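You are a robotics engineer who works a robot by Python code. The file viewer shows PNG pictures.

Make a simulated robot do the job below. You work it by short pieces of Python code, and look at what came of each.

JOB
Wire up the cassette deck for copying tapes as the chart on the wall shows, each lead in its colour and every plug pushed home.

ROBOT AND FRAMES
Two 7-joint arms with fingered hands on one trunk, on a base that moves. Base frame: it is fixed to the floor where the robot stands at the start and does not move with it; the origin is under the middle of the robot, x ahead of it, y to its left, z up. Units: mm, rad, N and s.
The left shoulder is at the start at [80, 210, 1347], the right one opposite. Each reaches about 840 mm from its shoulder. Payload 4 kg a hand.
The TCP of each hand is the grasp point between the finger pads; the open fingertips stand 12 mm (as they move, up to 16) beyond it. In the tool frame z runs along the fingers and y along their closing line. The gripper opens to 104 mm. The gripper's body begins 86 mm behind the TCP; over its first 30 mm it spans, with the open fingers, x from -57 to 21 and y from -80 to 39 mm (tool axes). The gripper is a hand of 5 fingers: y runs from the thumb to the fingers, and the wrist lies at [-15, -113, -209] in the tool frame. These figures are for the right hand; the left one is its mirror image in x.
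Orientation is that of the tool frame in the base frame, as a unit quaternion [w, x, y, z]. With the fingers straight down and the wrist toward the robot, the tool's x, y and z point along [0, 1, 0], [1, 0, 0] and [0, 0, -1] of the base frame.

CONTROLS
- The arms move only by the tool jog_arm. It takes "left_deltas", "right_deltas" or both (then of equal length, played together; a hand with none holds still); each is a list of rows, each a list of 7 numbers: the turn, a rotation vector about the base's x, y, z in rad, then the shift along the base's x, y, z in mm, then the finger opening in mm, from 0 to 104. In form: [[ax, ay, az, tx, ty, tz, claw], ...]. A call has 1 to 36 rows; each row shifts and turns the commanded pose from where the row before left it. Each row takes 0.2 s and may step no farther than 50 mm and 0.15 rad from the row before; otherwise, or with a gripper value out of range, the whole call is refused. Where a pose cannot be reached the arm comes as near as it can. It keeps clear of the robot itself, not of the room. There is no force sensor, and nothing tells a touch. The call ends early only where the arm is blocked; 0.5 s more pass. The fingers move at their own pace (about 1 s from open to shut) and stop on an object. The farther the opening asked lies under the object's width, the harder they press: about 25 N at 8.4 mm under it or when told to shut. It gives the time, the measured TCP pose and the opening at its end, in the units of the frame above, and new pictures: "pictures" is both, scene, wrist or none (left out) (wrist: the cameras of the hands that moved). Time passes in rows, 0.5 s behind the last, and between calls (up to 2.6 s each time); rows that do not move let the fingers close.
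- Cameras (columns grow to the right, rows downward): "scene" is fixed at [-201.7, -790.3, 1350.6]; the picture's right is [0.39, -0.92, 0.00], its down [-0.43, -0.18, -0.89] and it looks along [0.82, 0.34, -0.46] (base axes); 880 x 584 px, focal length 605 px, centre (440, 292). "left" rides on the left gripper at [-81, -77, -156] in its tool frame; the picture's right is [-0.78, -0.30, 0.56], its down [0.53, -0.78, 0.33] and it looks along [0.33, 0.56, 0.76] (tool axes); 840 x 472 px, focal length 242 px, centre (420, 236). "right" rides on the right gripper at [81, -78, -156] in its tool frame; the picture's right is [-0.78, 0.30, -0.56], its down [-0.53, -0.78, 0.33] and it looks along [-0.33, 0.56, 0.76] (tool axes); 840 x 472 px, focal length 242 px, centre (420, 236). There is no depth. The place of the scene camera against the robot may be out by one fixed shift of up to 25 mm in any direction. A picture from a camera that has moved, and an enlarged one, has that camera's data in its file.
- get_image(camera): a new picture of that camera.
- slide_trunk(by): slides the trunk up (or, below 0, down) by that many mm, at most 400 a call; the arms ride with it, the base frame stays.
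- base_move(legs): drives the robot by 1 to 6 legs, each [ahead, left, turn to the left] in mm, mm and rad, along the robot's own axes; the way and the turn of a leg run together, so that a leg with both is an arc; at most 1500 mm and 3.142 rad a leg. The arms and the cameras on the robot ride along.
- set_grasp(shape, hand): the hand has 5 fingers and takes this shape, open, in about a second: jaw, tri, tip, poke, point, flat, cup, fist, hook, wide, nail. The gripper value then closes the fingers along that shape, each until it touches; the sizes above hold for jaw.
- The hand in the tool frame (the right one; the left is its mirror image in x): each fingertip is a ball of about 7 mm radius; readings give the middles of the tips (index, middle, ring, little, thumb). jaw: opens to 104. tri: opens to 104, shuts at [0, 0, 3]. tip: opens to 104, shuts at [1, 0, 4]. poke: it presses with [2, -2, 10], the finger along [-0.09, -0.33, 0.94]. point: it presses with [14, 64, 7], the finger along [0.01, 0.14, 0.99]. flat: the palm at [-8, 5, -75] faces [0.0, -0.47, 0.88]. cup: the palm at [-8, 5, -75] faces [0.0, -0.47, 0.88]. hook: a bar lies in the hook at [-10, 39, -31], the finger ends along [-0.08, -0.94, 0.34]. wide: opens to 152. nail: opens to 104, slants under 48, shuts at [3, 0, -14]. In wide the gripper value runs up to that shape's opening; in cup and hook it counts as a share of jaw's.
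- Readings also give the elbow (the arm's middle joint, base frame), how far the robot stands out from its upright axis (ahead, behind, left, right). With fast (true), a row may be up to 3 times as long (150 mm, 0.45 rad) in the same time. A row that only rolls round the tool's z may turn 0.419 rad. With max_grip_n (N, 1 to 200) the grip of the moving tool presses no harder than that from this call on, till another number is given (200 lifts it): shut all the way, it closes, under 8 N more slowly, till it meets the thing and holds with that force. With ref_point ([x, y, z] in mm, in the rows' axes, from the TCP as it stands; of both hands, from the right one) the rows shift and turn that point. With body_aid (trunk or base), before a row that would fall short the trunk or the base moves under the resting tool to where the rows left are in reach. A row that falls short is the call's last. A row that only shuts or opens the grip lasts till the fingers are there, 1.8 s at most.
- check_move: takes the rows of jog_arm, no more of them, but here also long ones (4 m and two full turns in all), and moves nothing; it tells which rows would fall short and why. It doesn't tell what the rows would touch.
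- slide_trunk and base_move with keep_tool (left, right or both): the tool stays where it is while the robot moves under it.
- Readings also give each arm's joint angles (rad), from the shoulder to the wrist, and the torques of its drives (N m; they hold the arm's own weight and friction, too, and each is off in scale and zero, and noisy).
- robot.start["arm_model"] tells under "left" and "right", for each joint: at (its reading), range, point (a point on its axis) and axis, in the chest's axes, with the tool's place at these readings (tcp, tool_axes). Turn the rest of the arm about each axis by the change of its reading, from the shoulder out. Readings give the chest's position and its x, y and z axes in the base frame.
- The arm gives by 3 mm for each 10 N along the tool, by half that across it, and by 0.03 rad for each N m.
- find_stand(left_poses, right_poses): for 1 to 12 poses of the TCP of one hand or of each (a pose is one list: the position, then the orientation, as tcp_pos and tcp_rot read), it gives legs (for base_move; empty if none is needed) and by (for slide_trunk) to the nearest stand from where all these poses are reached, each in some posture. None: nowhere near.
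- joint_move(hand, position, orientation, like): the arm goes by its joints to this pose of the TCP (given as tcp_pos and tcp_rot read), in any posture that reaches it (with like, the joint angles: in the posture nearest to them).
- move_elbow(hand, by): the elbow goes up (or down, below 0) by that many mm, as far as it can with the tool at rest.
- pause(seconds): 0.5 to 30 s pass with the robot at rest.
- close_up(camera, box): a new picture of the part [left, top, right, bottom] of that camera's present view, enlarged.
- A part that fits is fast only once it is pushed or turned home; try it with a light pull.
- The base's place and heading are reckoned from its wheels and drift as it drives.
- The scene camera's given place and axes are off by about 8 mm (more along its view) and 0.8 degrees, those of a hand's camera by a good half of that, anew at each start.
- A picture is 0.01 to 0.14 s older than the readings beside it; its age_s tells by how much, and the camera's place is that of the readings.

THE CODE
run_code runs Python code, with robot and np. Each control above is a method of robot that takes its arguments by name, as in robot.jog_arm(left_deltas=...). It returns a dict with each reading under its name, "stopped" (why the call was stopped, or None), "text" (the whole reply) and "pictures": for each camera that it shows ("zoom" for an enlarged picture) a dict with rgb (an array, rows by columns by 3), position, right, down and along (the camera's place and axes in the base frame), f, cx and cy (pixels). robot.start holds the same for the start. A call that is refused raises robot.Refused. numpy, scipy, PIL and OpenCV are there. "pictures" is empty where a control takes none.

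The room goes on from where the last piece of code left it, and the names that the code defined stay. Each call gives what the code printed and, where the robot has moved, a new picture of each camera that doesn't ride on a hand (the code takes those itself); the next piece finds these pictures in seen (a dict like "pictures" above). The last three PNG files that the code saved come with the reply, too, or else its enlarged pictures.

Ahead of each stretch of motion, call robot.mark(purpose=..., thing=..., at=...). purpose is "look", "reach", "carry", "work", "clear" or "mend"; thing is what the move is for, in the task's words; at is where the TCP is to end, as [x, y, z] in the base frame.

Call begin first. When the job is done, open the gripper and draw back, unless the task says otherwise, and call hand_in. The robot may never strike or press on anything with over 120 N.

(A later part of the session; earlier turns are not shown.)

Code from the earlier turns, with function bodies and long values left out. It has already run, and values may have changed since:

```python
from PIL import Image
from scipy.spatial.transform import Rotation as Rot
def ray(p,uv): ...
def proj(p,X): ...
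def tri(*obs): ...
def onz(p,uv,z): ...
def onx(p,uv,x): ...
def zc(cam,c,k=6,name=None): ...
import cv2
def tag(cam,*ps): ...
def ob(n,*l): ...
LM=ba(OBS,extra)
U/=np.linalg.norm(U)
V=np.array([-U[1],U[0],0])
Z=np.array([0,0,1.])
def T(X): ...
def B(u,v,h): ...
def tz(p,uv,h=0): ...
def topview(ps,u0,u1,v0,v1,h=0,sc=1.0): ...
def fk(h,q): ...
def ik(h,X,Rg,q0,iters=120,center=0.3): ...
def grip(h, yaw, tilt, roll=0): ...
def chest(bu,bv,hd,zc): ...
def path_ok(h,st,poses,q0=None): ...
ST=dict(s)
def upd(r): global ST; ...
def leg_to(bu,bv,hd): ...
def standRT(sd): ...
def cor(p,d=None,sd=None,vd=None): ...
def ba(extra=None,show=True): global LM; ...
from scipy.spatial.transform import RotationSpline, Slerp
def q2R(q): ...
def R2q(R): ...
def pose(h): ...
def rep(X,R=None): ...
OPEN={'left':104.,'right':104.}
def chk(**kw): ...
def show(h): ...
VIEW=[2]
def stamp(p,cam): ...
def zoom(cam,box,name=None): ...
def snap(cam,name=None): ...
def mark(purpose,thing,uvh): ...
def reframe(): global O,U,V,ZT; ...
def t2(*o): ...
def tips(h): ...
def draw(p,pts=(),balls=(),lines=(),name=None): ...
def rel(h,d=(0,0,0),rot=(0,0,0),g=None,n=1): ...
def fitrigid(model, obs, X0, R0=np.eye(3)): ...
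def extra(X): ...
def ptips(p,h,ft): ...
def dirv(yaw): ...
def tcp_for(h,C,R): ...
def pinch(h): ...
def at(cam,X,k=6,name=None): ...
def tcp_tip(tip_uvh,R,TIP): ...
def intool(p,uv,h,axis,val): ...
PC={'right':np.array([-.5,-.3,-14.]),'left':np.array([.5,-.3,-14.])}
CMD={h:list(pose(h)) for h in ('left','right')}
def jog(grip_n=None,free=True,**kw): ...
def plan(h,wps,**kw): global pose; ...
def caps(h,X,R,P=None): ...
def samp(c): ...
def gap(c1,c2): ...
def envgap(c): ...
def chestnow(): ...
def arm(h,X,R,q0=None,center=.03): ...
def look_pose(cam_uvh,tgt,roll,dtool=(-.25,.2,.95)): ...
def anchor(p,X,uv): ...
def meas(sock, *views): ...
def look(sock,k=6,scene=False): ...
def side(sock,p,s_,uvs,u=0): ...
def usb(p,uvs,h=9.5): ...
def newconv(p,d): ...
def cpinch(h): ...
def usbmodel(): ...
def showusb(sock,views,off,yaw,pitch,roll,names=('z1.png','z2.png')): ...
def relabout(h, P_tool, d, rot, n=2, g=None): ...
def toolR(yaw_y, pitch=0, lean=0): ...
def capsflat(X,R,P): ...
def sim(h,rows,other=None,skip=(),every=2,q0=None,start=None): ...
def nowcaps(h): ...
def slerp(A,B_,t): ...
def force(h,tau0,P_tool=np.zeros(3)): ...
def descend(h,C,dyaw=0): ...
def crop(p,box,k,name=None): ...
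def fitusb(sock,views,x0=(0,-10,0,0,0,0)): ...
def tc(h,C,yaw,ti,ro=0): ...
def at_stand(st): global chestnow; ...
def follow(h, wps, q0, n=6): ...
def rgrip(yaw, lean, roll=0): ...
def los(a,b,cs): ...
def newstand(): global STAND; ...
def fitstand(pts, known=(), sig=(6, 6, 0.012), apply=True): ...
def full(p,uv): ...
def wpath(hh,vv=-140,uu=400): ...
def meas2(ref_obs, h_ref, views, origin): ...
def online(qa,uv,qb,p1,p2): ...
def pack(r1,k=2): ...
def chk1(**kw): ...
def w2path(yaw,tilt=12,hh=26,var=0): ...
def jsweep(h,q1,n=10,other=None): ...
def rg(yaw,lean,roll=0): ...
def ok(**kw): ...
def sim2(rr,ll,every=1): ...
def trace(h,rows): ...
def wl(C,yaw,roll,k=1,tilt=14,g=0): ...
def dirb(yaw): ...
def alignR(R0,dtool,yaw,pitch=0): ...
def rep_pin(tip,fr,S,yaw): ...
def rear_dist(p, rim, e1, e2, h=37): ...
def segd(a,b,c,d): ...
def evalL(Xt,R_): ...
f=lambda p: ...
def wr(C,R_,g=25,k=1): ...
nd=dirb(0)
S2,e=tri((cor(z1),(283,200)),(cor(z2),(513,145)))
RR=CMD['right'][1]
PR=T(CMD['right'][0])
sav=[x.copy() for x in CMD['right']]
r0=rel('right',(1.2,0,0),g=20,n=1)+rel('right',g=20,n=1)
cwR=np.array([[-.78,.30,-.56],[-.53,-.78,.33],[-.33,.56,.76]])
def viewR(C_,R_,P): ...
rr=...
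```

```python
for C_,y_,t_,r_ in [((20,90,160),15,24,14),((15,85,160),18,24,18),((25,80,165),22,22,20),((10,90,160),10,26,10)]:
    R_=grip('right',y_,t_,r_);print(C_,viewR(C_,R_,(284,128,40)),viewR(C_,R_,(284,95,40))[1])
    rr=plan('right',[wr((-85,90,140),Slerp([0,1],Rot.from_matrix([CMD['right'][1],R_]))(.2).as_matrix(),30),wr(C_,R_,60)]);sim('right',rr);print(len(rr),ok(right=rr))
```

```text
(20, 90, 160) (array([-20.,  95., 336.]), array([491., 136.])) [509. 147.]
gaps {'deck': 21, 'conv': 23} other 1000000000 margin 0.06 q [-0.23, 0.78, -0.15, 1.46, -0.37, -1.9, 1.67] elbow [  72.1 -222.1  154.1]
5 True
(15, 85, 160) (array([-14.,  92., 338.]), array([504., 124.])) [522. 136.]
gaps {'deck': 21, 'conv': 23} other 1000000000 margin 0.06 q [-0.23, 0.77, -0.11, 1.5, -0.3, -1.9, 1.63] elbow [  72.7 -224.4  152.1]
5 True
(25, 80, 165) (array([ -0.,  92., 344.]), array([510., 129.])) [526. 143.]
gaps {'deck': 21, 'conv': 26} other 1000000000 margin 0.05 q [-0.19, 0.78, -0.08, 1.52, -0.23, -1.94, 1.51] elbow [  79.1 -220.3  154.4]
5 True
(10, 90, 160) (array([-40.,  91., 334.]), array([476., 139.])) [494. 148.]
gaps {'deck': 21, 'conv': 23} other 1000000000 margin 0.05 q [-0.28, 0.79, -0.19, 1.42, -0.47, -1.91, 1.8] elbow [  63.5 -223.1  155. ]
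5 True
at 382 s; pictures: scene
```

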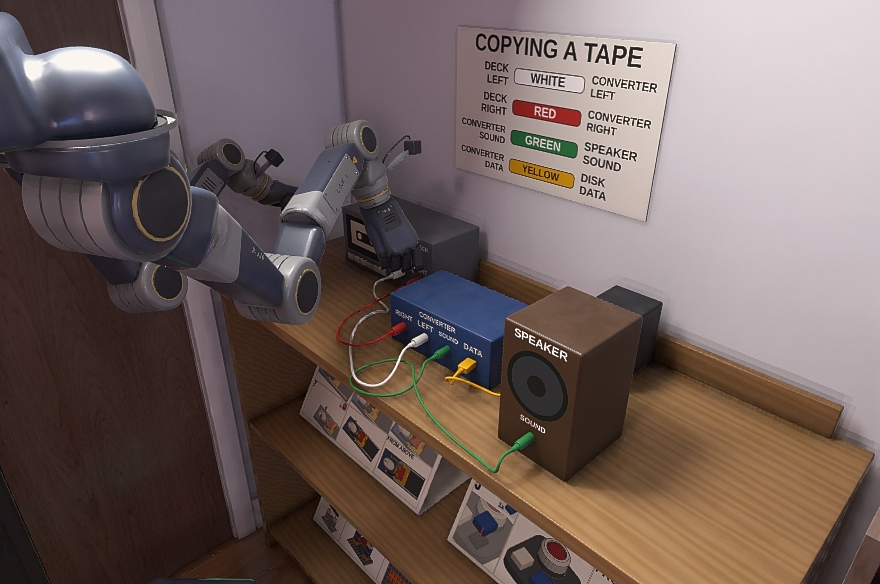

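```python
C_,R_=(20,88,160),grip('right',16,24,16)
rr=plan('right',[wr((-85,90,140),Slerp([0,1],Rot.from_matrix([CMD['right'][1],R_]))(.2).as_matrix(),26),wr(C_,R_,45)],n=8)
Rl=grip('left',-70,30,-8)
ll=plan('left',[((-372,40,110),None,40),((-345,-70,160),Rl,70)],n=8)
sim2(rr,ll)
if ok(right=rr,left=ll):
    mark('clear','cassette deck and leads',tcp_for('right',C_,R_));r=jog(right=rr,left=ll);VIEW[0]+=1
pr=snap('right','r.png');z1=at('right',B(284,112,40),6,'a.png');z2=zc('scene',(490,400),4,'b.png')
```

```text
arm gaps [146, 151, 157, 170, 189, 215, 245, 258] {'rdeck': 24, 'rconv': 23, 'lhandle': 43} {'left': [-0.1, 0.2, 0.7, 2.3, 0.5, -1.7, 0.1], 'right': [-0.2, 0.8, -0.1, 1.5, -0.4, -1.9, 1.6]}
right tcp [ 15.   90.3 149.7] w 44.8 q [-0.21, 0.78, -0.15, 1.5, -0.32, -1.92, 1.66] elbow [  78.9 -227.9  151.3]
left tcp [-344.5  -70.1  158.4] w 69.8 q [-0.11, 0.15, 0.69, 2.28, 0.51, -1.66, 0.13] elbow [-288.2 -392.9   82.8]
  err [ 0.8 -1.1  2.4] [-0.2  0.1  0.1] tau [-0.78, 12.71, 0.13, 3.47, -0.61, 0.31, 0.05] t 384.4
  err [ 0.5 -0.1 -1.6] [-0.3 -0.1 -0. ] tau [0.7, 4.35, 0.12, 3.72, 0.63, 0.78, 0.01] t 384.4
at 384 s; pictures: scene, r.png, a.png, b.png
```

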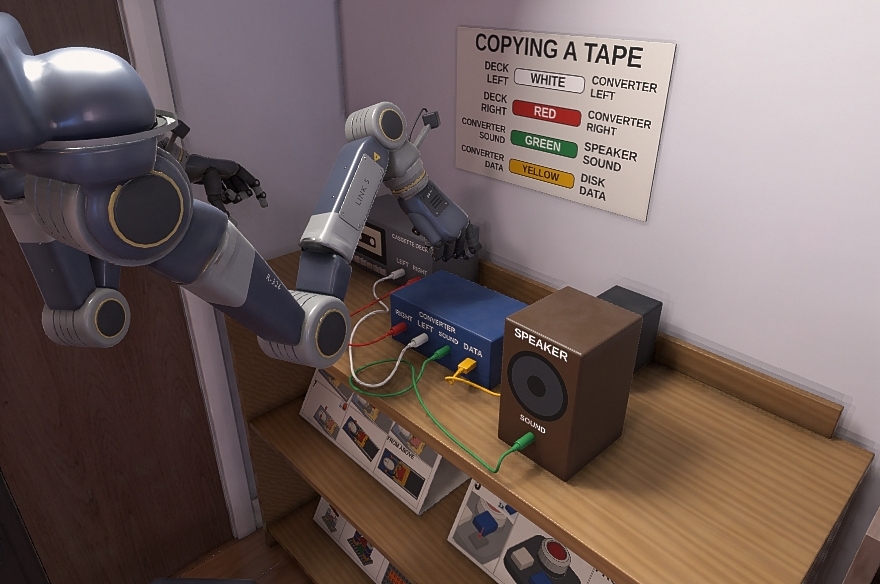

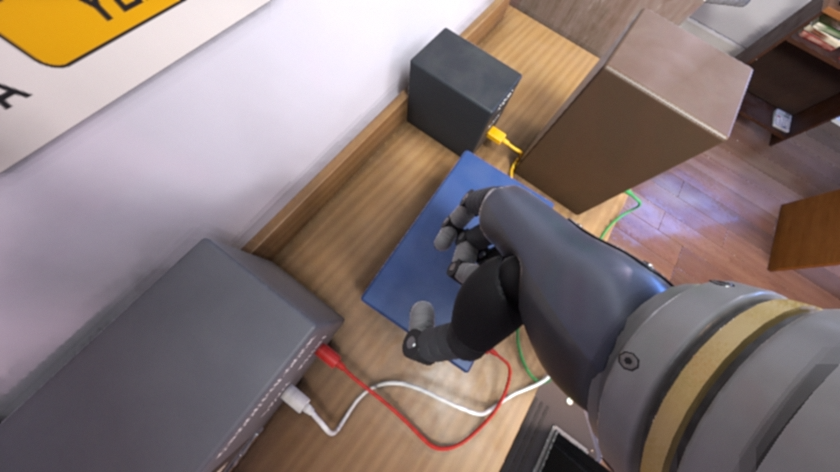

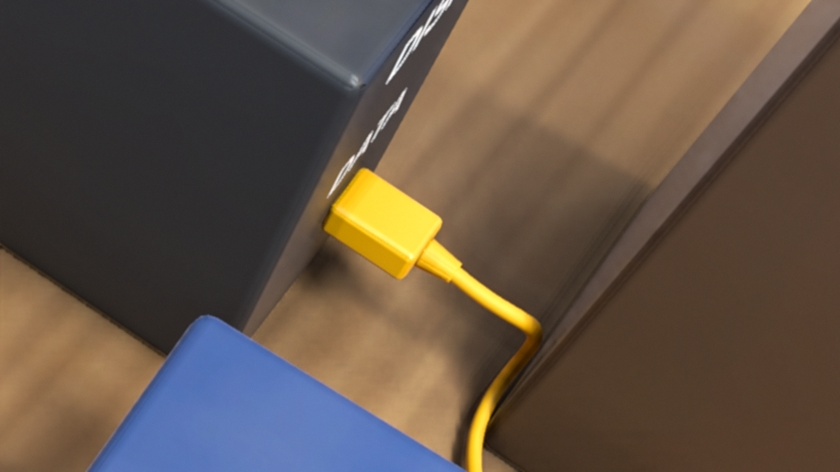

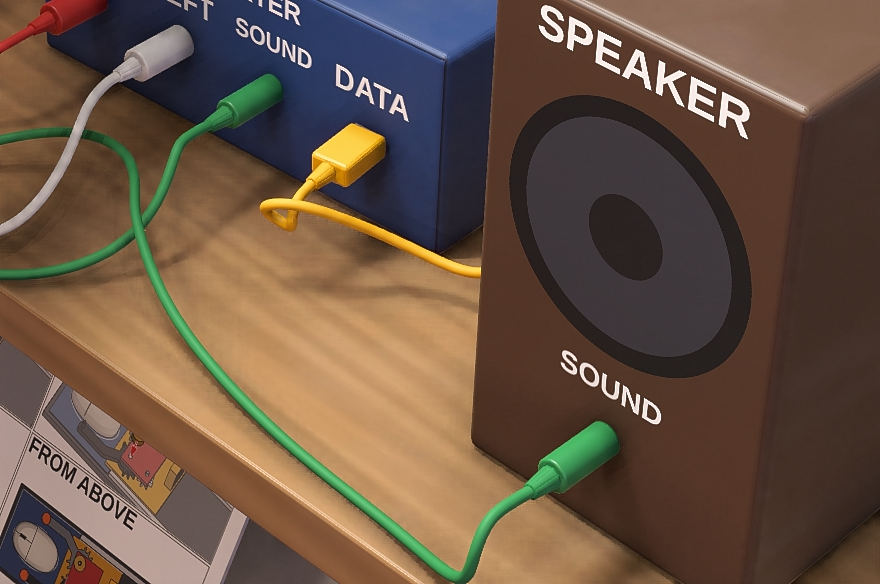

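```python
for C_,y_,t_,r_ in [((110,-70,185),16,30,16),((120,-50,180),14,34,18),((100,-60,175),10,32,14)]:
    R_=grip('right',y_,t_,r_);print(C_,viewR(C_,R_,(165,10,40)),viewR(C_,R_,(330,-66,40))[1])
    rr=plan('right',[wr(C_,R_,104)]);sim('right',rr);print(len(rr),ok(right=rr))
```

```text
(110, -70, 185) (array([ 81., -80., 363.]), array([399., 227.])) [501. 171.]
gaps {'conv': 30} other 1000000000 margin 0.03 q [-1.02, 0.65, 0.98, 2.25, -0.82, -1.85, 0.97] elbow [ -39.3 -338.7  134.3]
6 True
(120, -50, 180) (array([ 99., -69., 359.]), array([411., 239.])) [514. 170.]
gaps {'conv': 30} other 1000000000 margin 0.02 q [-0.35, 0.39, 0.27, 2.21, -0.43, -1.99, 1.38] elbow [  77.2 -325.8   96. ]
5 True
(100, -60, 175) (array([ 65., -74., 352.]), array([403., 230.])) [498. 163.]
gaps {'conv': 29} other 1000000000 margin 0.04 q [-0.72, 0.4, 0.49, 2.2, -0.7, -1.96, 1.4] elbow [  41.6 -343.8   98. ]
5 True
at 384 s; pictures: scene
```

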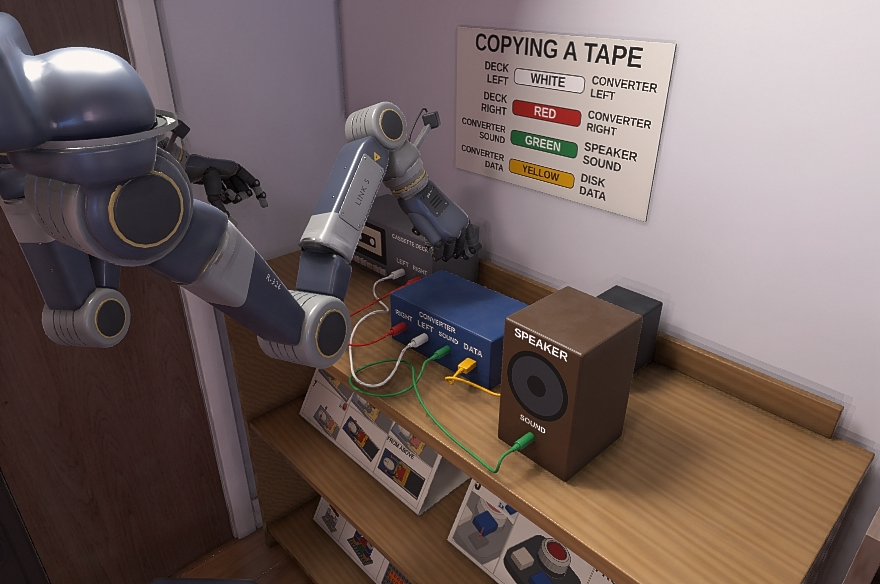

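```python
C_,R_=(85,-62,175),grip('right',9,33,18);print(viewR(C_,R_,(165,10,40)),viewR(C_,R_,(330,-66,40))[1])
rr=plan('right',[wr(C_,R_,104)],n=6);ll=[[0,0,0,0,0,0,104.]]*len(rr)
sim2(rr,ll)
if ok(right=rr,left=ll):
    mark('clear','cassette deck and leads',tcp_for('right',C_,R_));r=jog(right=rr,left=ll);VIEW[0]+=1
pr=snap('right','r.png');z1=at('right',B(160,-5,40),6,'a.png');z2=at('right',B(330,-80,40),6,'b.png')
```

```text
(array([ 62., -76., 354.]), array([409., 214.])) [503. 142.]
arm gaps [259, 258, 234, 202, 176, 144] {'rconv': 34} {'left': [-0.1, 0.2, 0.7, 2.3, 0.5, -1.7, 0.1], 'right': [-1.1, 0.6, 0.9, 2.2, -0.8, -1.8, 1.3]}
right tcp [ 79.8 -56.2 162.8] w 95.8 q [-0.68, 0.4, 0.41, 2.21, -0.64, -2.01, 1.5] elbow [  45.  -347.2   97.7]
left tcp [-344.5  -69.8  158.2] w 96.8 q [-0.11, 0.15, 0.69, 2.28, 0.51, -1.66, 0.13] elbow [-286.5 -395.    84.2]
  err [ 0.5 -0.4 -0.6] [ 0.1 -0.1  0.1] tau [0.1, 6.53, -0.76, 2.29, -0.26, 0.64, -0.05] t 386.1
  err [ 0.4  0.3 -1.4] [-0.2 -0.1 -0. ] tau [0.22, 3.69, 0.11, 3.79, 0.57, 0.96, 0.05] t 386.1
at 389 s; pictures: scene, r.png, a.png, b.png
```

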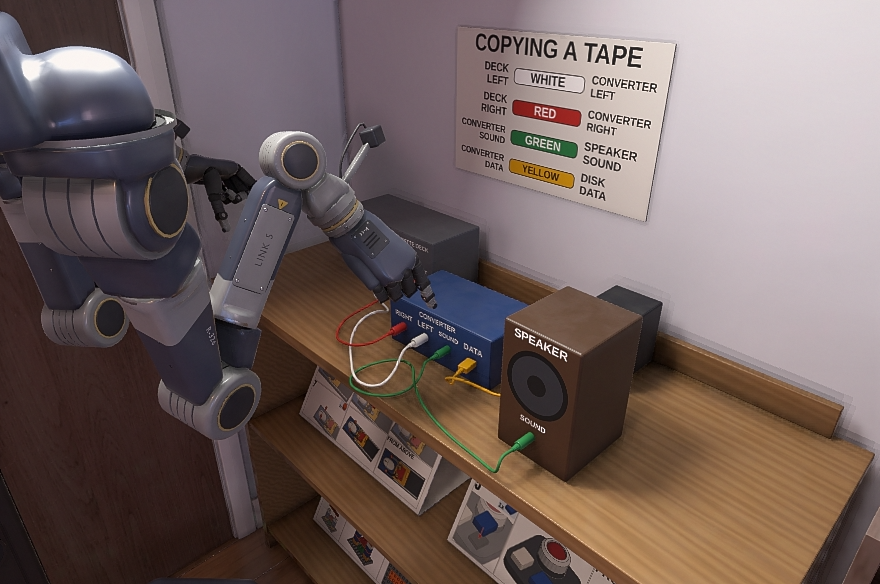

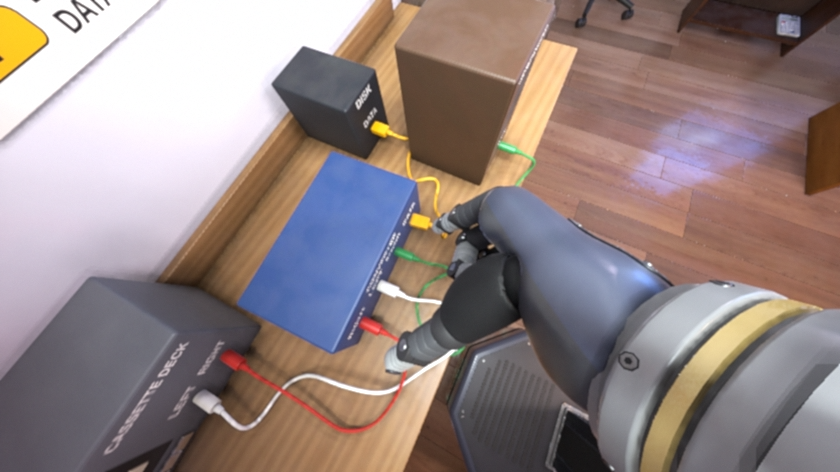

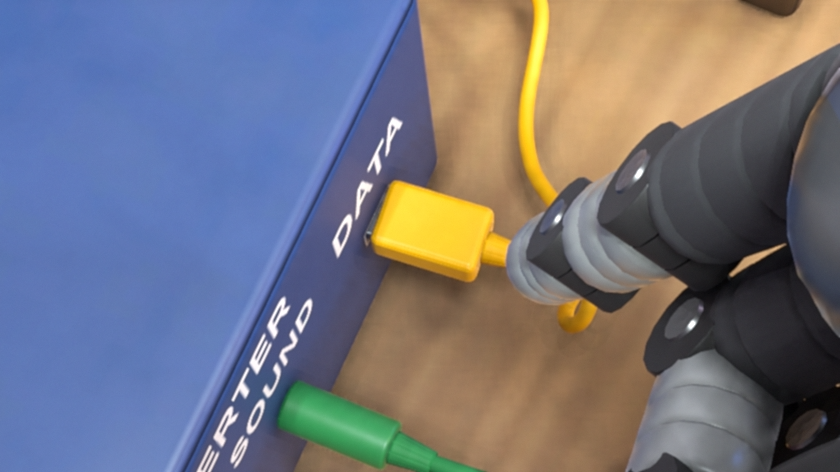

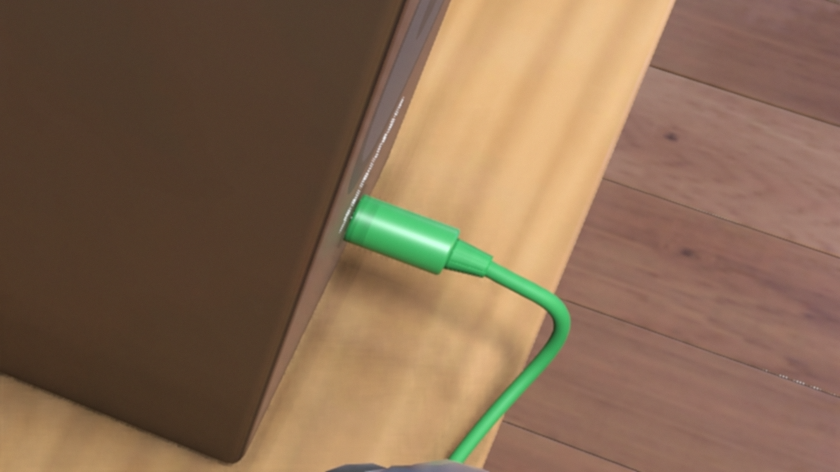

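```python
Pq=B(163,0,40);pl=snap('left');print(proj(cor(pl),Pq))
za=zc('right',proj(cor(pr),Pq),14,'a.png');zb=zc('scene',(466,366),16,'b.png');zk=zc('right',(381,130),14,'c.png')
```

```text
[925.1 273.5]
at 392 s; pictures: a.png, b.png, c.png
```

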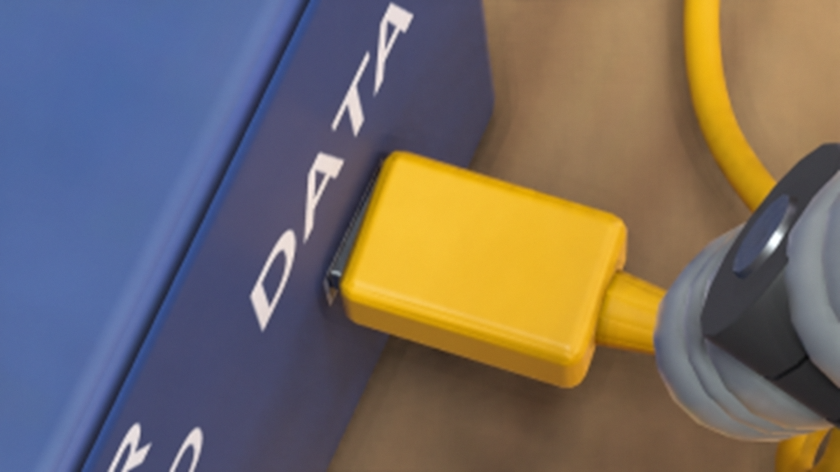

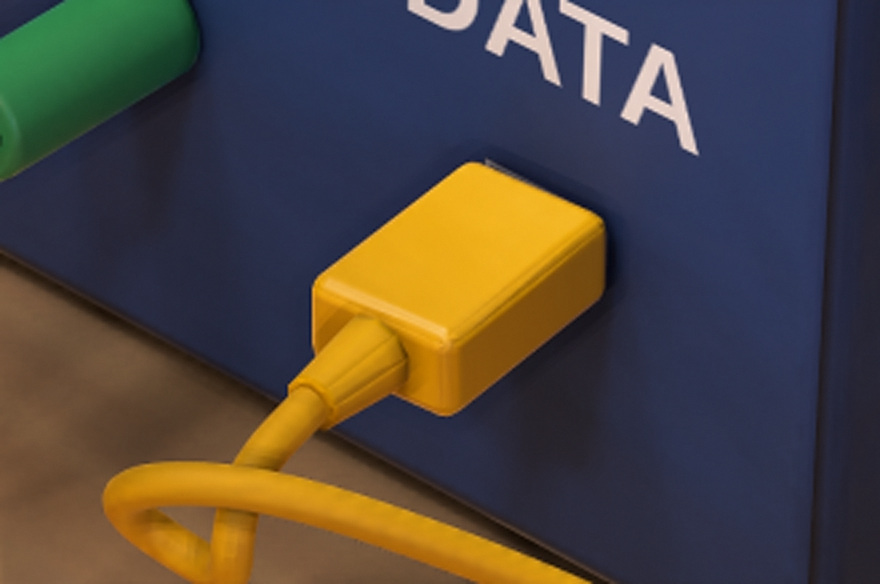

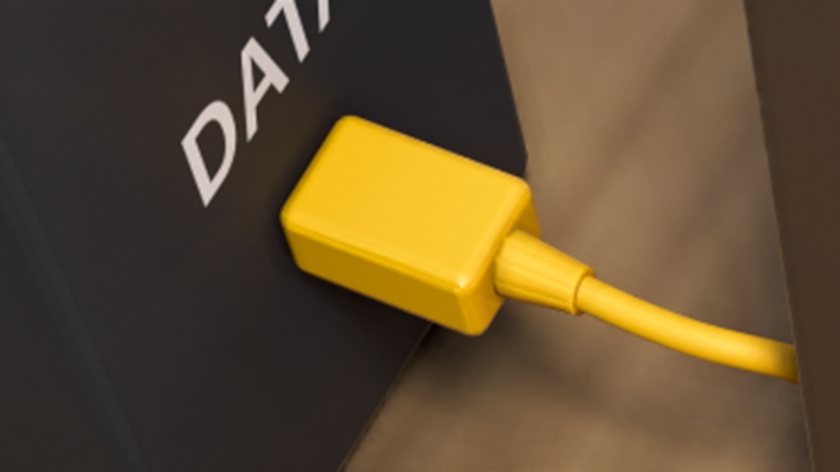

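```python
A0,e=tri((cor(za),(303,238)),(cor(zb),(486,48)));qa,_=anchor(za,A0,(303,238));qb,_=anchor(zb,A0,(486,48))
A1,e1=tri((qa,(413,14)),(qb,(699,155)));print(T(A0),e,T(A1),e1)
zf=zc('right',(350,330),5);
c1=tz(pr,(342,338),86);c2=tz(pr,(417,182),86);yawc=np.degrees(np.arctan2(*(c2-c1)[[1,0]]));print(c1,c2,yawc)
nc=dirb(3.0);cs=[]
for nm,ua,ub in [('FL',(343,284),(473,160)),('FR',(393,150),(606,219)),('RR',(627,216),(450,341)),('RL',(578,360),(311,280))]:
    P_,e=tri((qa,ua),(qb,ub));cs.append(P_);print(nm,T(P_),'from face',round(-(P_-(A0+A1)/2)@nc,1),e)
d=(cs[0]+cs[1]-cs[2]-cs[3])/2;print('len',np.linalg.norm(d),'yaw',np.degrees(np.arctan2(-d@U,d@V)),'pitch',np.degrees(np.arcsin(d[2]/np.linalg.norm(d))))
```

```text
[154.3   5.   54.9] [0.9, 0.9] [180.1   6.1  54.7] [0.2, 0.2]
[-4.2 -0.9 86. ] [194.3   9.4  86. ] 2.9809753119554125
FL [155.2   2.4  43.8] from face 2.5 [0.3, 0.3]
FR [170.3   4.5  43.5] from face 1.2 [0.3, 0.3]
RR [173.7 -20.   43.3] from face 25.9 [0.2, 0.2]
RL [158.  -22.2  43.2] from face 27.2 [0.2, 0.2]
len 24.7169908320467 yaw 7.286992073404244 pitch 0.9985799186796187
at 394 s; pictures: 1206_zoom.png
```

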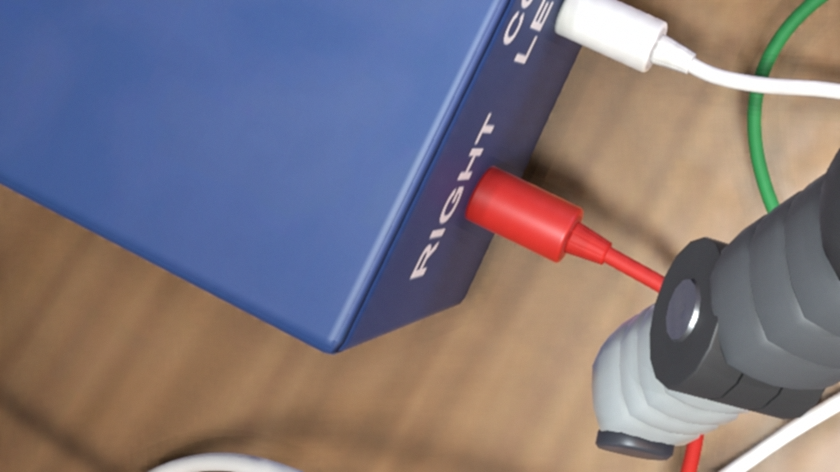

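```python
Cy=T(np.mean(cs,0))+[0,0,-5.3];print(Cy)
Cp=np.array([165,-11.5,38.3])
for t_,r_ in [(22,20),(28,20),(32,18)]:
    Ry=grip('right',3,t_,r_)
    for Cl,Rl in [((45,75,104),rgrip(25,8,-6)),((35,80,104),rgrip(15,8,-6))]:
        rr=plan('right',[wr((150,-25,115),Ry,27),wr(Cp+[0,0,26],Ry,27,.6)],n=13)
        sl=Slerp([0,1],Rot.from_matrix([CMD['left'][1],Rl]))
        ll=plan('left',[(tcp_for('left',(-170,10,175),sl(.5).as_matrix()),sl(.5).as_matrix(),20),(tcp_for('left',(Cl[0]-25,Cl[1]-8,145),Rl),Rl,0),(tcp_for('left',Cl,Rl),Rl,0,.6)],n=13)
        N=max(len(rr),len(ll));rr=rr+[[0,0,0,0,0,0,27.]]*(N-len(rr));ll=ll+[[0,0,0,0,0,0,0.]]*(N-len(ll))
        r2=rr+rel('right',(0,0,-26),g=27);l2=ll+rel('left',(0,0,-15),g=0)
        print(t_,r_,Cl,N);sim2(r2,l2);print(ok(right=r2,left=l2))
```

```text
[164.3  -8.8  38.2]
22 20 (45, 75, 104) 13
arm gaps [187, 149, 144, 137, 129, 120, 113, 107, 88, 72, 63, 52, 49, 50] {'rtable': -7, 'rconv': -7, 'ldeck': 39, 'lconv': -30} {'left': [-0.5, 0.8, 0.0, 1.0, 0.3, -1.2, -0.7], 'right': [-0.9, 0.5, 1.1, 1.8, -0.6, -1.5, 1.3]}
True
22 20 (35, 80, 104) 14
arm gaps [187, 150, 146, 140, 134, 127, 121, 118, 116, 116, 104, 92, 86, 84, 84] {'rtable': -7, 'rconv': -7, 'ldeck': 36, 'lconv': -30} {'left': [-0.5, 0.9, 0.0, 1.0, 0.5, -1.3, -0.9], 'right': [-0.9, 0.5, 1.1, 1.8, -0.6, -1.5, 1.3]}
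True
28 20 (45, 75, 104) 13
arm gaps [217, 215, 211, 206, 200, 179, 152, 124, 99, 80, 69, 58, 56, 54] {'rtable': -8, 'rconv': -8, 'ldeck': 39, 'lconv': -30} {'left': [-0.5, 0.8, 0.0, 1.0, 0.3, -1.2, -0.7], 'right': [-0.5, 0.2, 0.6, 1.8, -0.4, -1.6, 1.6]}
True
28 20 (35, 80, 104) 14
arm gaps [217, 216, 213, 209, 205, 201, 185, 164, 144, 126, 112, 102, 92, 90, 88] {'rtable': -8, 'rconv': -8, 'ldeck': 36, 'lconv': -30} {'left': [-0.5, 0.9, 0.0, 1.0, 0.5, -1.3, -0.9], 'right': [-0.6, 0.2, 0.6, 1.8, -0.4, -1.6, 1.6]}
True
32 18 (45, 75, 104) 13
arm gaps [218, 217, 215, 212, 195, 173, 146, 119, 95, 77, 67, 56, 53, 52] {'rtable': -9, 'rconv': -8, 'ldeck': 39, 'lconv': -30} {'left': [-0.5, 0.8, 0.0, 1.0, 0.3, -1.2, -0.7], 'right': [-0.6, 0.2, 0.6, 1.9, -0.4, -1.5, 1.7]}
True
32 18 (35, 80, 104) 14
arm gaps [218, 218, 217, 215, 213, 197, 178, 158, 139, 122, 109, 101, 90, 87, 86] {'rtable': -9, 'rconv': -8, 'ldeck': 36, 'lconv': -30} {'left': [-0.5, 0.9, 0.0, 1.0, 0.5, -1.3, -0.9], 'right': [-0.6, 0.2, 0.6, 1.9, -0.4, -1.5, 1.7]}
True
at 398 s; pictures: scene
```

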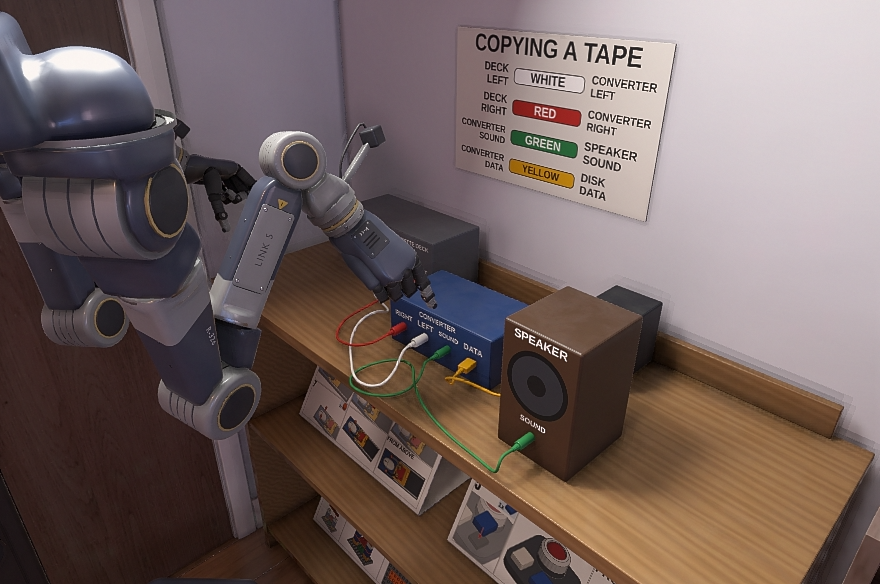

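```python
Ry=grip('right',3,29,20);Cl,Rl=(78,82,106),rgrip(15,8,-6)
sl=Slerp([0,1],Rot.from_matrix([CMD['left'][1],Rl]))
ll=plan('left',[(tcp_for('left',(-160,10,178),sl(.5).as_matrix()),sl(.5).as_matrix(),20),(tcp_for('left',(Cl[0]-30,Cl[1]-8,148),Rl),Rl,0),(tcp_for('left',Cl,Rl),Rl,0,.6)],n=14)
rr=plan('right',[wr((150,-28,118),Ry,27),wr(Cp+[0,-1,27],Ry,27,.6)],n=len(ll))
sim2(rr+rel('right',(0,0,-26),g=27),ll+rel('left',(0,0,-15),g=0))
if ok(right=rr+rel('right',(0,0,-26),g=27),left=ll+rel('left',(0,0,-15),g=0)):
    mark('mend','yellow lead plug at converter DATA',tcp_for('right',Cp+[0,-1,27],Ry));r=jog(right=rr,left=ll,grip_n=25);VIEW[0]+=1
print(pinch('right'),pinch('left'),ST['right_fingertips'])
tauL=np.array(ST['left_joint torques']);tauR=np.array(ST['right_joint torques'])
pl=snap('left','l.png');z1=at('right',B(163,-5,45),4,'a.png');z2=at('left',B(160,-5,50),5,'b.png')
```

```text
arm gaps [190, 189, 186, 183, 178, 174, 170, 157, 134, 111, 92, 79, 69, 60, 57, 55] {'rtable': -7, 'rconv': -7, 'lconv': -28} {'left': [-0.5, 1.0, 0.0, 0.8, 0.5, -1.2, -0.9], 'right': [-0.8, 0.3, 0.9, 1.9, -0.4, -1.5, 1.5]}
right tcp [158.1  -9.1  55.2] w 27.3 q [-0.51, 0.24, 0.59, 1.92, -0.4, -1.64, 1.55] elbow [  77.5 -376.6   83.3]
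left tcp [82.9 86.1 94.6] w 0.1 q [-0.53, 0.97, 0.01, 0.86, 0.44, -1.22, -0.86] elbow [-188.  -217.7  194.3]
  err [-1.3 -2.4  1.8] [ 0.3  0.4 -0.1] tau [-0.39, 5.95, -0.62, 4.27, -0.36, 0.54, 0.0] t 404.6
  err [ 0.7 -1.8  1.5] [-0.1 -0.   0.1] tau [0.18, 15.26, 0.69, 5.63, 0.55, 0.66, 0.08] t 404.6
[163.8 -15.   67. ] [ 78.7  80.3 107.6] [[2.1, 21.4, -13.0], [-8.6, -3.6, -46.9], [-25.0, -8.1, -54.8], [-36.4, -8.1, -61.5], [2.0, -21.1, -14.3]]
at 405 s; pictures: scene, l.png, a.png, b.png
```

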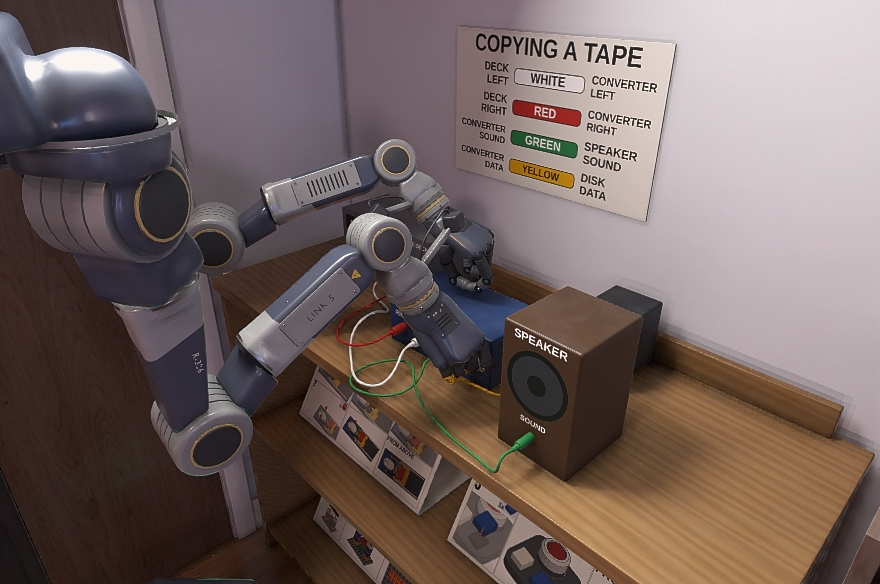

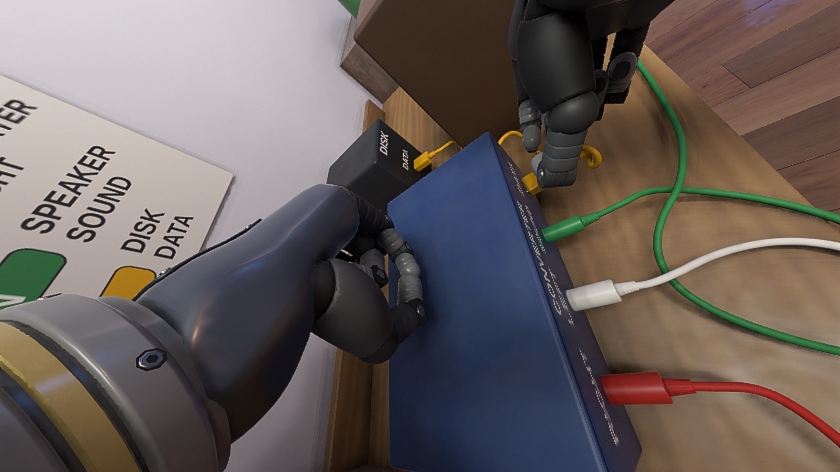

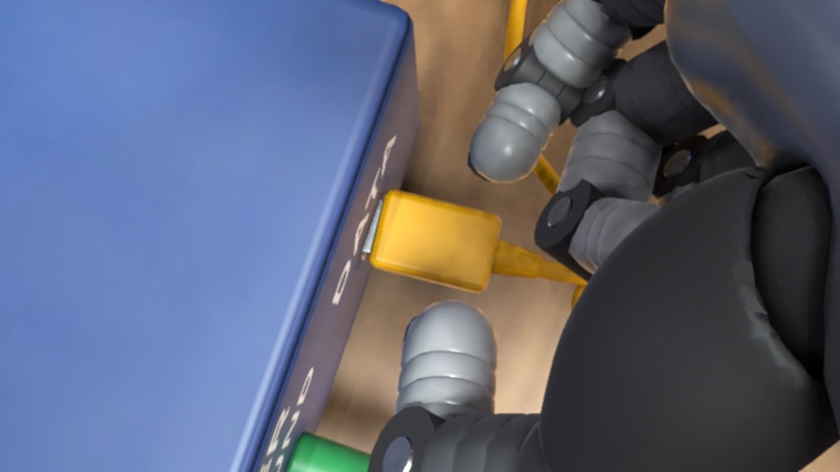

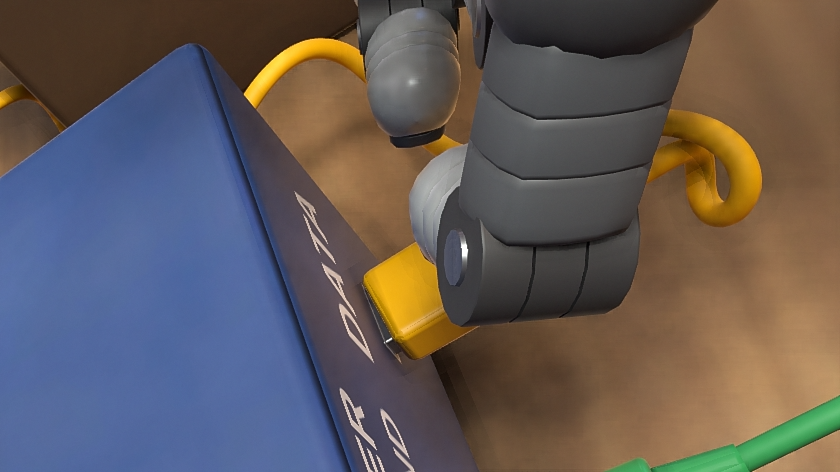

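```python
It,e=tri((cor(z1),(503,150)),(cor(z2),(412,92)));print('index',T(It),e,T(tips('right')[0]))
X,R=pose('right');Im=X+R@intool(z1,(503,150),'right',2,-13.0);Tm=X+R@intool(z1,(452,342),'right',2,-14.3);print(T(Im),T(Tm),R.T@((Im+Tm)/2-X))
qb,sb=anchor(z2,Im,(412,92));print(sb)
FL,e1=tri((cor(z1),(370,263)),(qb,(392,338)));FRr,e2=tri((cor(z1),(387,190)),(qb,(363,275)));print(T(FL),e1,T(FRr),e2)
ht=(T(FL)[2]+T(FRr)[2])/2
for hh in (ht,43.5): print([tz(z1,uv,hh).round(1).tolist() for uv in [(370,263),(387,190),(501,215),(486,291)]])
```

```text
index [184.  -13.6  55.7] [1.4, 1.4] [182.7 -12.4  59.3]
[183.9 -14.9  57.4] [145.3 -18.4  72.4] [ -1.3   2.3 -13.7]
2.9
[154.3   3.7  37.6] [0.4, 0.4] [170.5   5.6  36.7] [0.2, 0.2]
[[154.4, 3.3, 37.1], [170.4, 5.8, 37.1], [174.3, -19.4, 37.1], [157.9, -22.0, 37.1]]
[[154.1, 2.8, 43.5], [169.7, 5.2, 43.5], [173.4, -19.3, 43.5], [157.5, -21.8, 43.5]]
at 405 s; pictures: none, as the robot has not moved
```

```python
for nm,ua,ub in [('index',(504,150),(413,92)),('disc',(399,455),(456,256)),('FL',(370,263),(392,338)),('FR',(387,190),(363,275)),('A foot',(396,137),(314,212))]:
    print(nm,*t2((z1,ua),(z2,ub)),T(tri((cor(z1),ua),(qb,ub))[0]))
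print([ (dh,proj(qb,FL-dh*Z).round()) for dh in (0,8,10,12)])
print(proj(qb,Tm),proj(qb,tips('right')[4]))
q2=dict(qb);im=z2['rgb'].copy()
for P_ in (Im,Tm):
    u=proj(qb,P_);rad=7*qb['f']/((P_-qb['position'])@qb['along']);cv2.circle(im,(int(u[0]),int(u[1])),int(rad),(0,255,0),1)
Image.fromarray(im).save('a.png')
```

```text
index [184.1 -13.7  55.5] [1.4, 1.4] [184.  -15.1  57.1]
disc [125.8 -15.   85.5] [1.5, 1.5] [126.1 -16.   86.4]
FL [154.2   5.2  35.8] [1.7, 1.7] [154.3   3.7  37.6]
FR [170.5   7.2  34.7] [1.2, 1.2] [170.5   5.6  36.7]
A foot [180.5   9.   45.2] [1.6, 1.6] [180.4   7.4  47.1]
[(0, array([394., 337.])), (8, array([411., 358.])), (10, array([416., 363.])), (12, array([420., 368.]))]
[471.4 195.9] [445.8 208.2]
at 405 s; pictures: a.png
```

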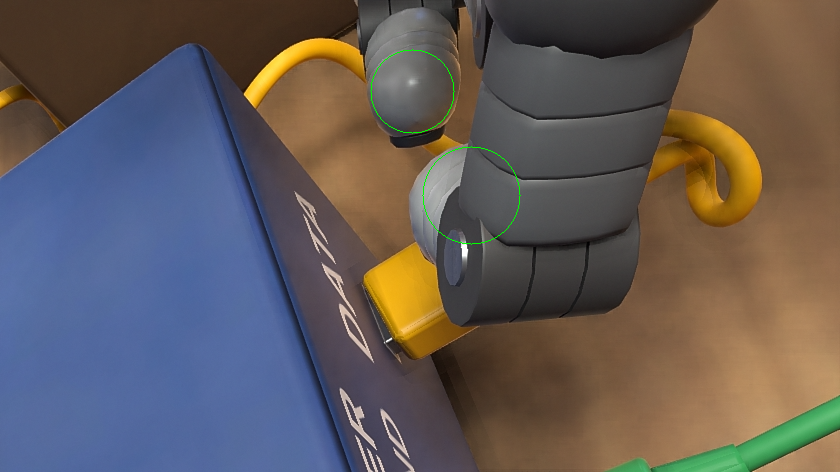

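```python
rr=rel('right',(0,3.5,-9),n=1)+rel('right',(0,1.5,-10),n=1)+rel('right',(0,0,-8),n=1)+rel('right',(0,0,-4.5),n=1)
ll=rel('left',(0,0,-15),n=4)
if ok(right=rr,left=ll):
    mark('mend','yellow lead plug at converter DATA',T(CMD['right'][0])+[0,5,-31.5]);r=jog(right=rr,left=ll,free=False);VIEW[0]+=1
print(pinch('right'),force('right',tauR),pinch('left'),force('left',tauL))
pl=snap('left','l.png');z1=at('right',B(163,-5,35),4,'a.png');z2=at('left',B(150,-5,35),5,'b.png')
```

```text
right tcp [158.1  -2.6  23.6] w 27.3 q [-0.52, 0.19, 0.59, 1.85, -0.38, -1.53, 1.6] elbow [  86.6 -388.3   83.9]
left tcp [82.1 87.8 79.2] w 0.1 q [-0.53, 0.95, 0.01, 0.84, 0.45, -1.18, -0.87] elbow [-191.  -220.   191.9]
  err [-1.  -0.3  1.2] [ 0.2  0.3 -0.1] tau [0.09, 6.37, -0.28, 4.03, -0.28, 0.57, -0.05] t 405.9
  err [-0.3  0.4  0.8] [-0.1 -0.   0. ] tau [0.2, 14.6, 0.79, 5.48, 0.49, 0.56, 0.08] t 405.9
[163.7  -8.5  35.4] [ 0.4  0.9 -0.6] [77.8 82.  92.2] [-0.2 -0.2 -0.6]
at 406 s; pictures: scene, l.png, a.png, b.png
```

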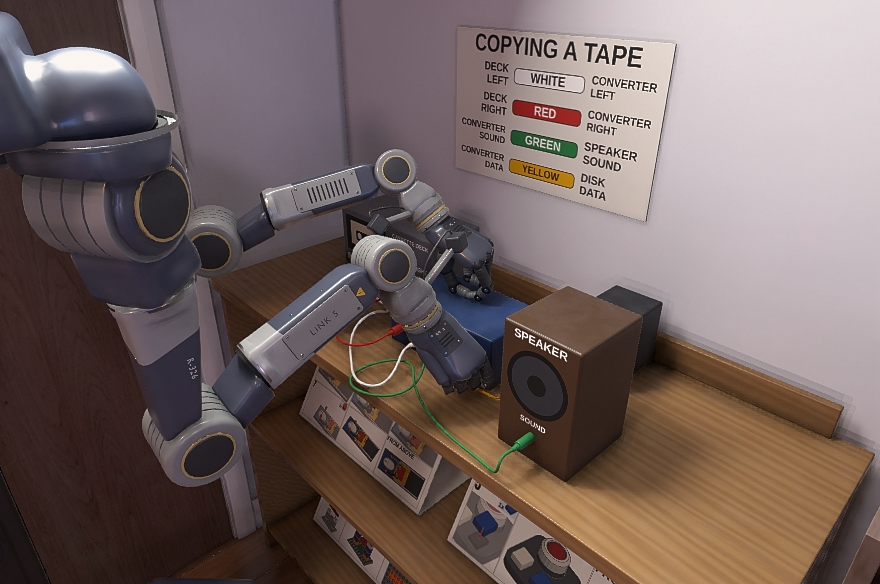

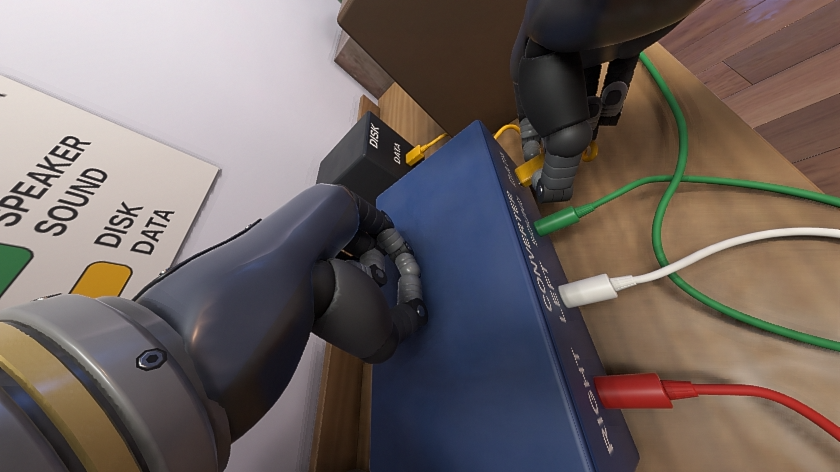

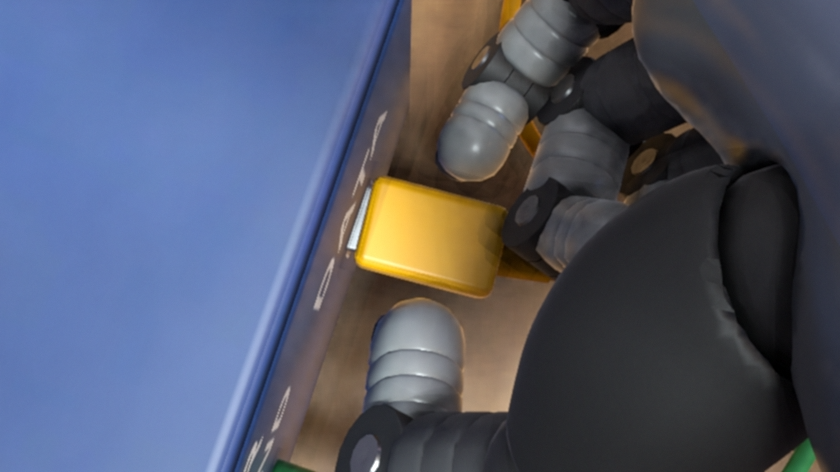

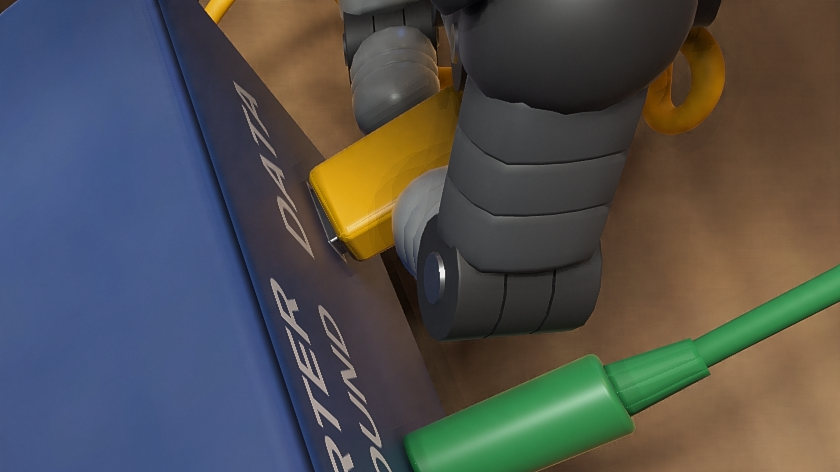

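```python
X,R=pose('right');Im=X+R@intool(z1,(472,150),'right',2,-13.0);Tm=X+R@intool(z1,(419,340),'right',2,-14.3)
qb,sb=anchor(z2,Im,(395,100))
FL,e1=tri((cor(z1),(354,263)),(qb,(341,236)));FRr,e2=tri((cor(z1),(377,178)),(qb,(310,175)));print(T(FL),e1,T(FRr),e2,'tips',T(Im),T(Tm),T((Im+Tm)/2))
print(tz(z1,(490,297),37),tz(z1,(506,207),37))
ll=rel('left',(0,0,-7),n=3)
if ok(left=ll):
    mark('mend','converter (hold it down)',T(CMD['left'][0])+[0,0,-7]);r=jog(left=ll,free=False);VIEW[0]+=1
print(pinch('left'),force('left',tauL),ST['left_fingertips'])
```

```text
[153.9   4.7  36. ] [0.1, 0.1] [170.3   6.7  34.4] [0.2, 0.2] tips [183.6  -8.5  25.8] [145.4 -11.4  41.1] [164.5  -9.9  33.5]
[157.  -20.8  37. ] [173.5 -18.   37. ]
left tcp [82.3 88.1 78.7] w 0.1 q [-0.53, 0.96, 0.01, 0.83, 0.46, -1.17, -0.88] elbow [-192.3 -220.7  190.4]
  err [-0.   0.7  7.3] [ 0.  -0.2 -0.2] tau [0.18, 9.14, 0.0, 1.04, -0.36, 0.05, -0.07] t 407.0
[78.  82.3 91.6] [  1.9   2.4 -11.7] [[-3.6, 2.4, -15.3], [8.0, -1.7, -58.8], [24.4, -3.5, -65.7], [36.9, -4.8, -70.5], [-1.6, -5.2, -15.6]]
at 407 s; pictures: scene
```

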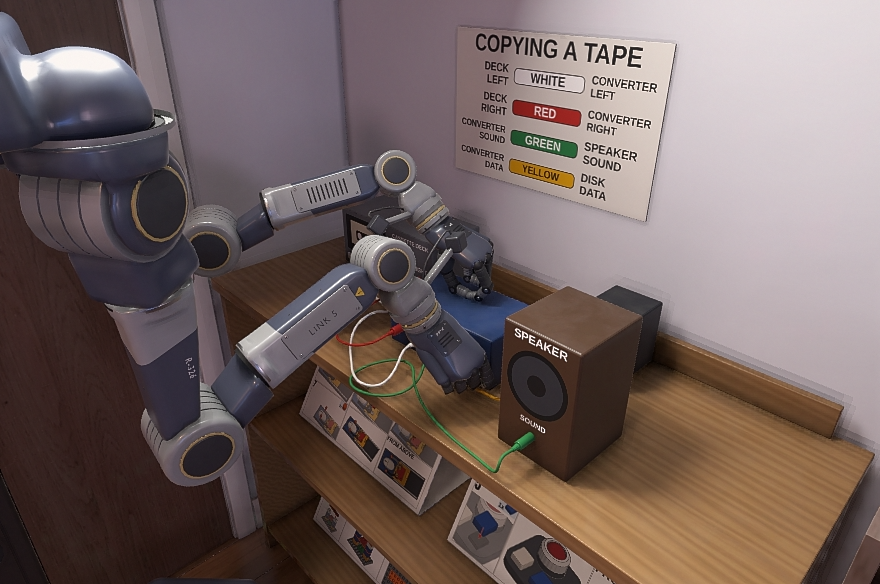

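```python
rr=rel('right',(.9,0,-3),n=1)+rel('right',n=1)+rel('right',g=0,n=3)
ll=rel('left',(0,0,-4.5),n=2)+rel('left',n=3)
if ok(right=rr,left=ll):
    mark('mend','yellow lead plug at converter DATA',T(CMD['right'][0])+[.9,0,-3]);r=jog(right=rr,left=ll,grip_n=25,free=False);VIEW[0]+=1
print(pinch('right'),force('right',tauR),ST['right_gripper_width'],ST['right_fingertips'],pinch('left'),force('left',tauL))
z1=at('right',B(163,-5,35),5,'a.png');z2=at('left',B(150,-5,35),5,'b.png')
```

```text
right tcp [157.9  -3.9  21.7] w 10.6 q [-0.51, 0.19, 0.59, 1.84, -0.37, -1.52, 1.61] elbow [  87.7 -387.    82.8]
left tcp [82.6 86.6 78.6] w 0.1 q [-0.52, 0.96, 0.01, 0.82, 0.46, -1.16, -0.89] elbow [-190.6 -217.1  188.7]
  err [-2.  -1.6  2.3] [ 0.4  0.1 -0.2] tau [0.06, 5.6, -0.04, 3.16, -0.54, 0.43, 0.03] t 410.0
  err [ 0.2 -0.8 11.7] [ 0.1 -0.5 -0.1] tau [0.29, 6.77, -0.23, -0.36, -0.71, -0.18, -0.11] t 410.0
[163.5  -9.8  33.5] [ 1.3  1.5 -2.9] 10.6 [[4.2, 11.8, -13.7], [-7.8, -2.8, -59.6], [-24.7, -4.5, -64.4], [-36.6, -6.4, -69.9], [1.4, -15.0, -15.5]] [78.2 80.7 91.5] [  2.3   3.  -15.6]
at 410 s; pictures: scene, a.png, b.png
```

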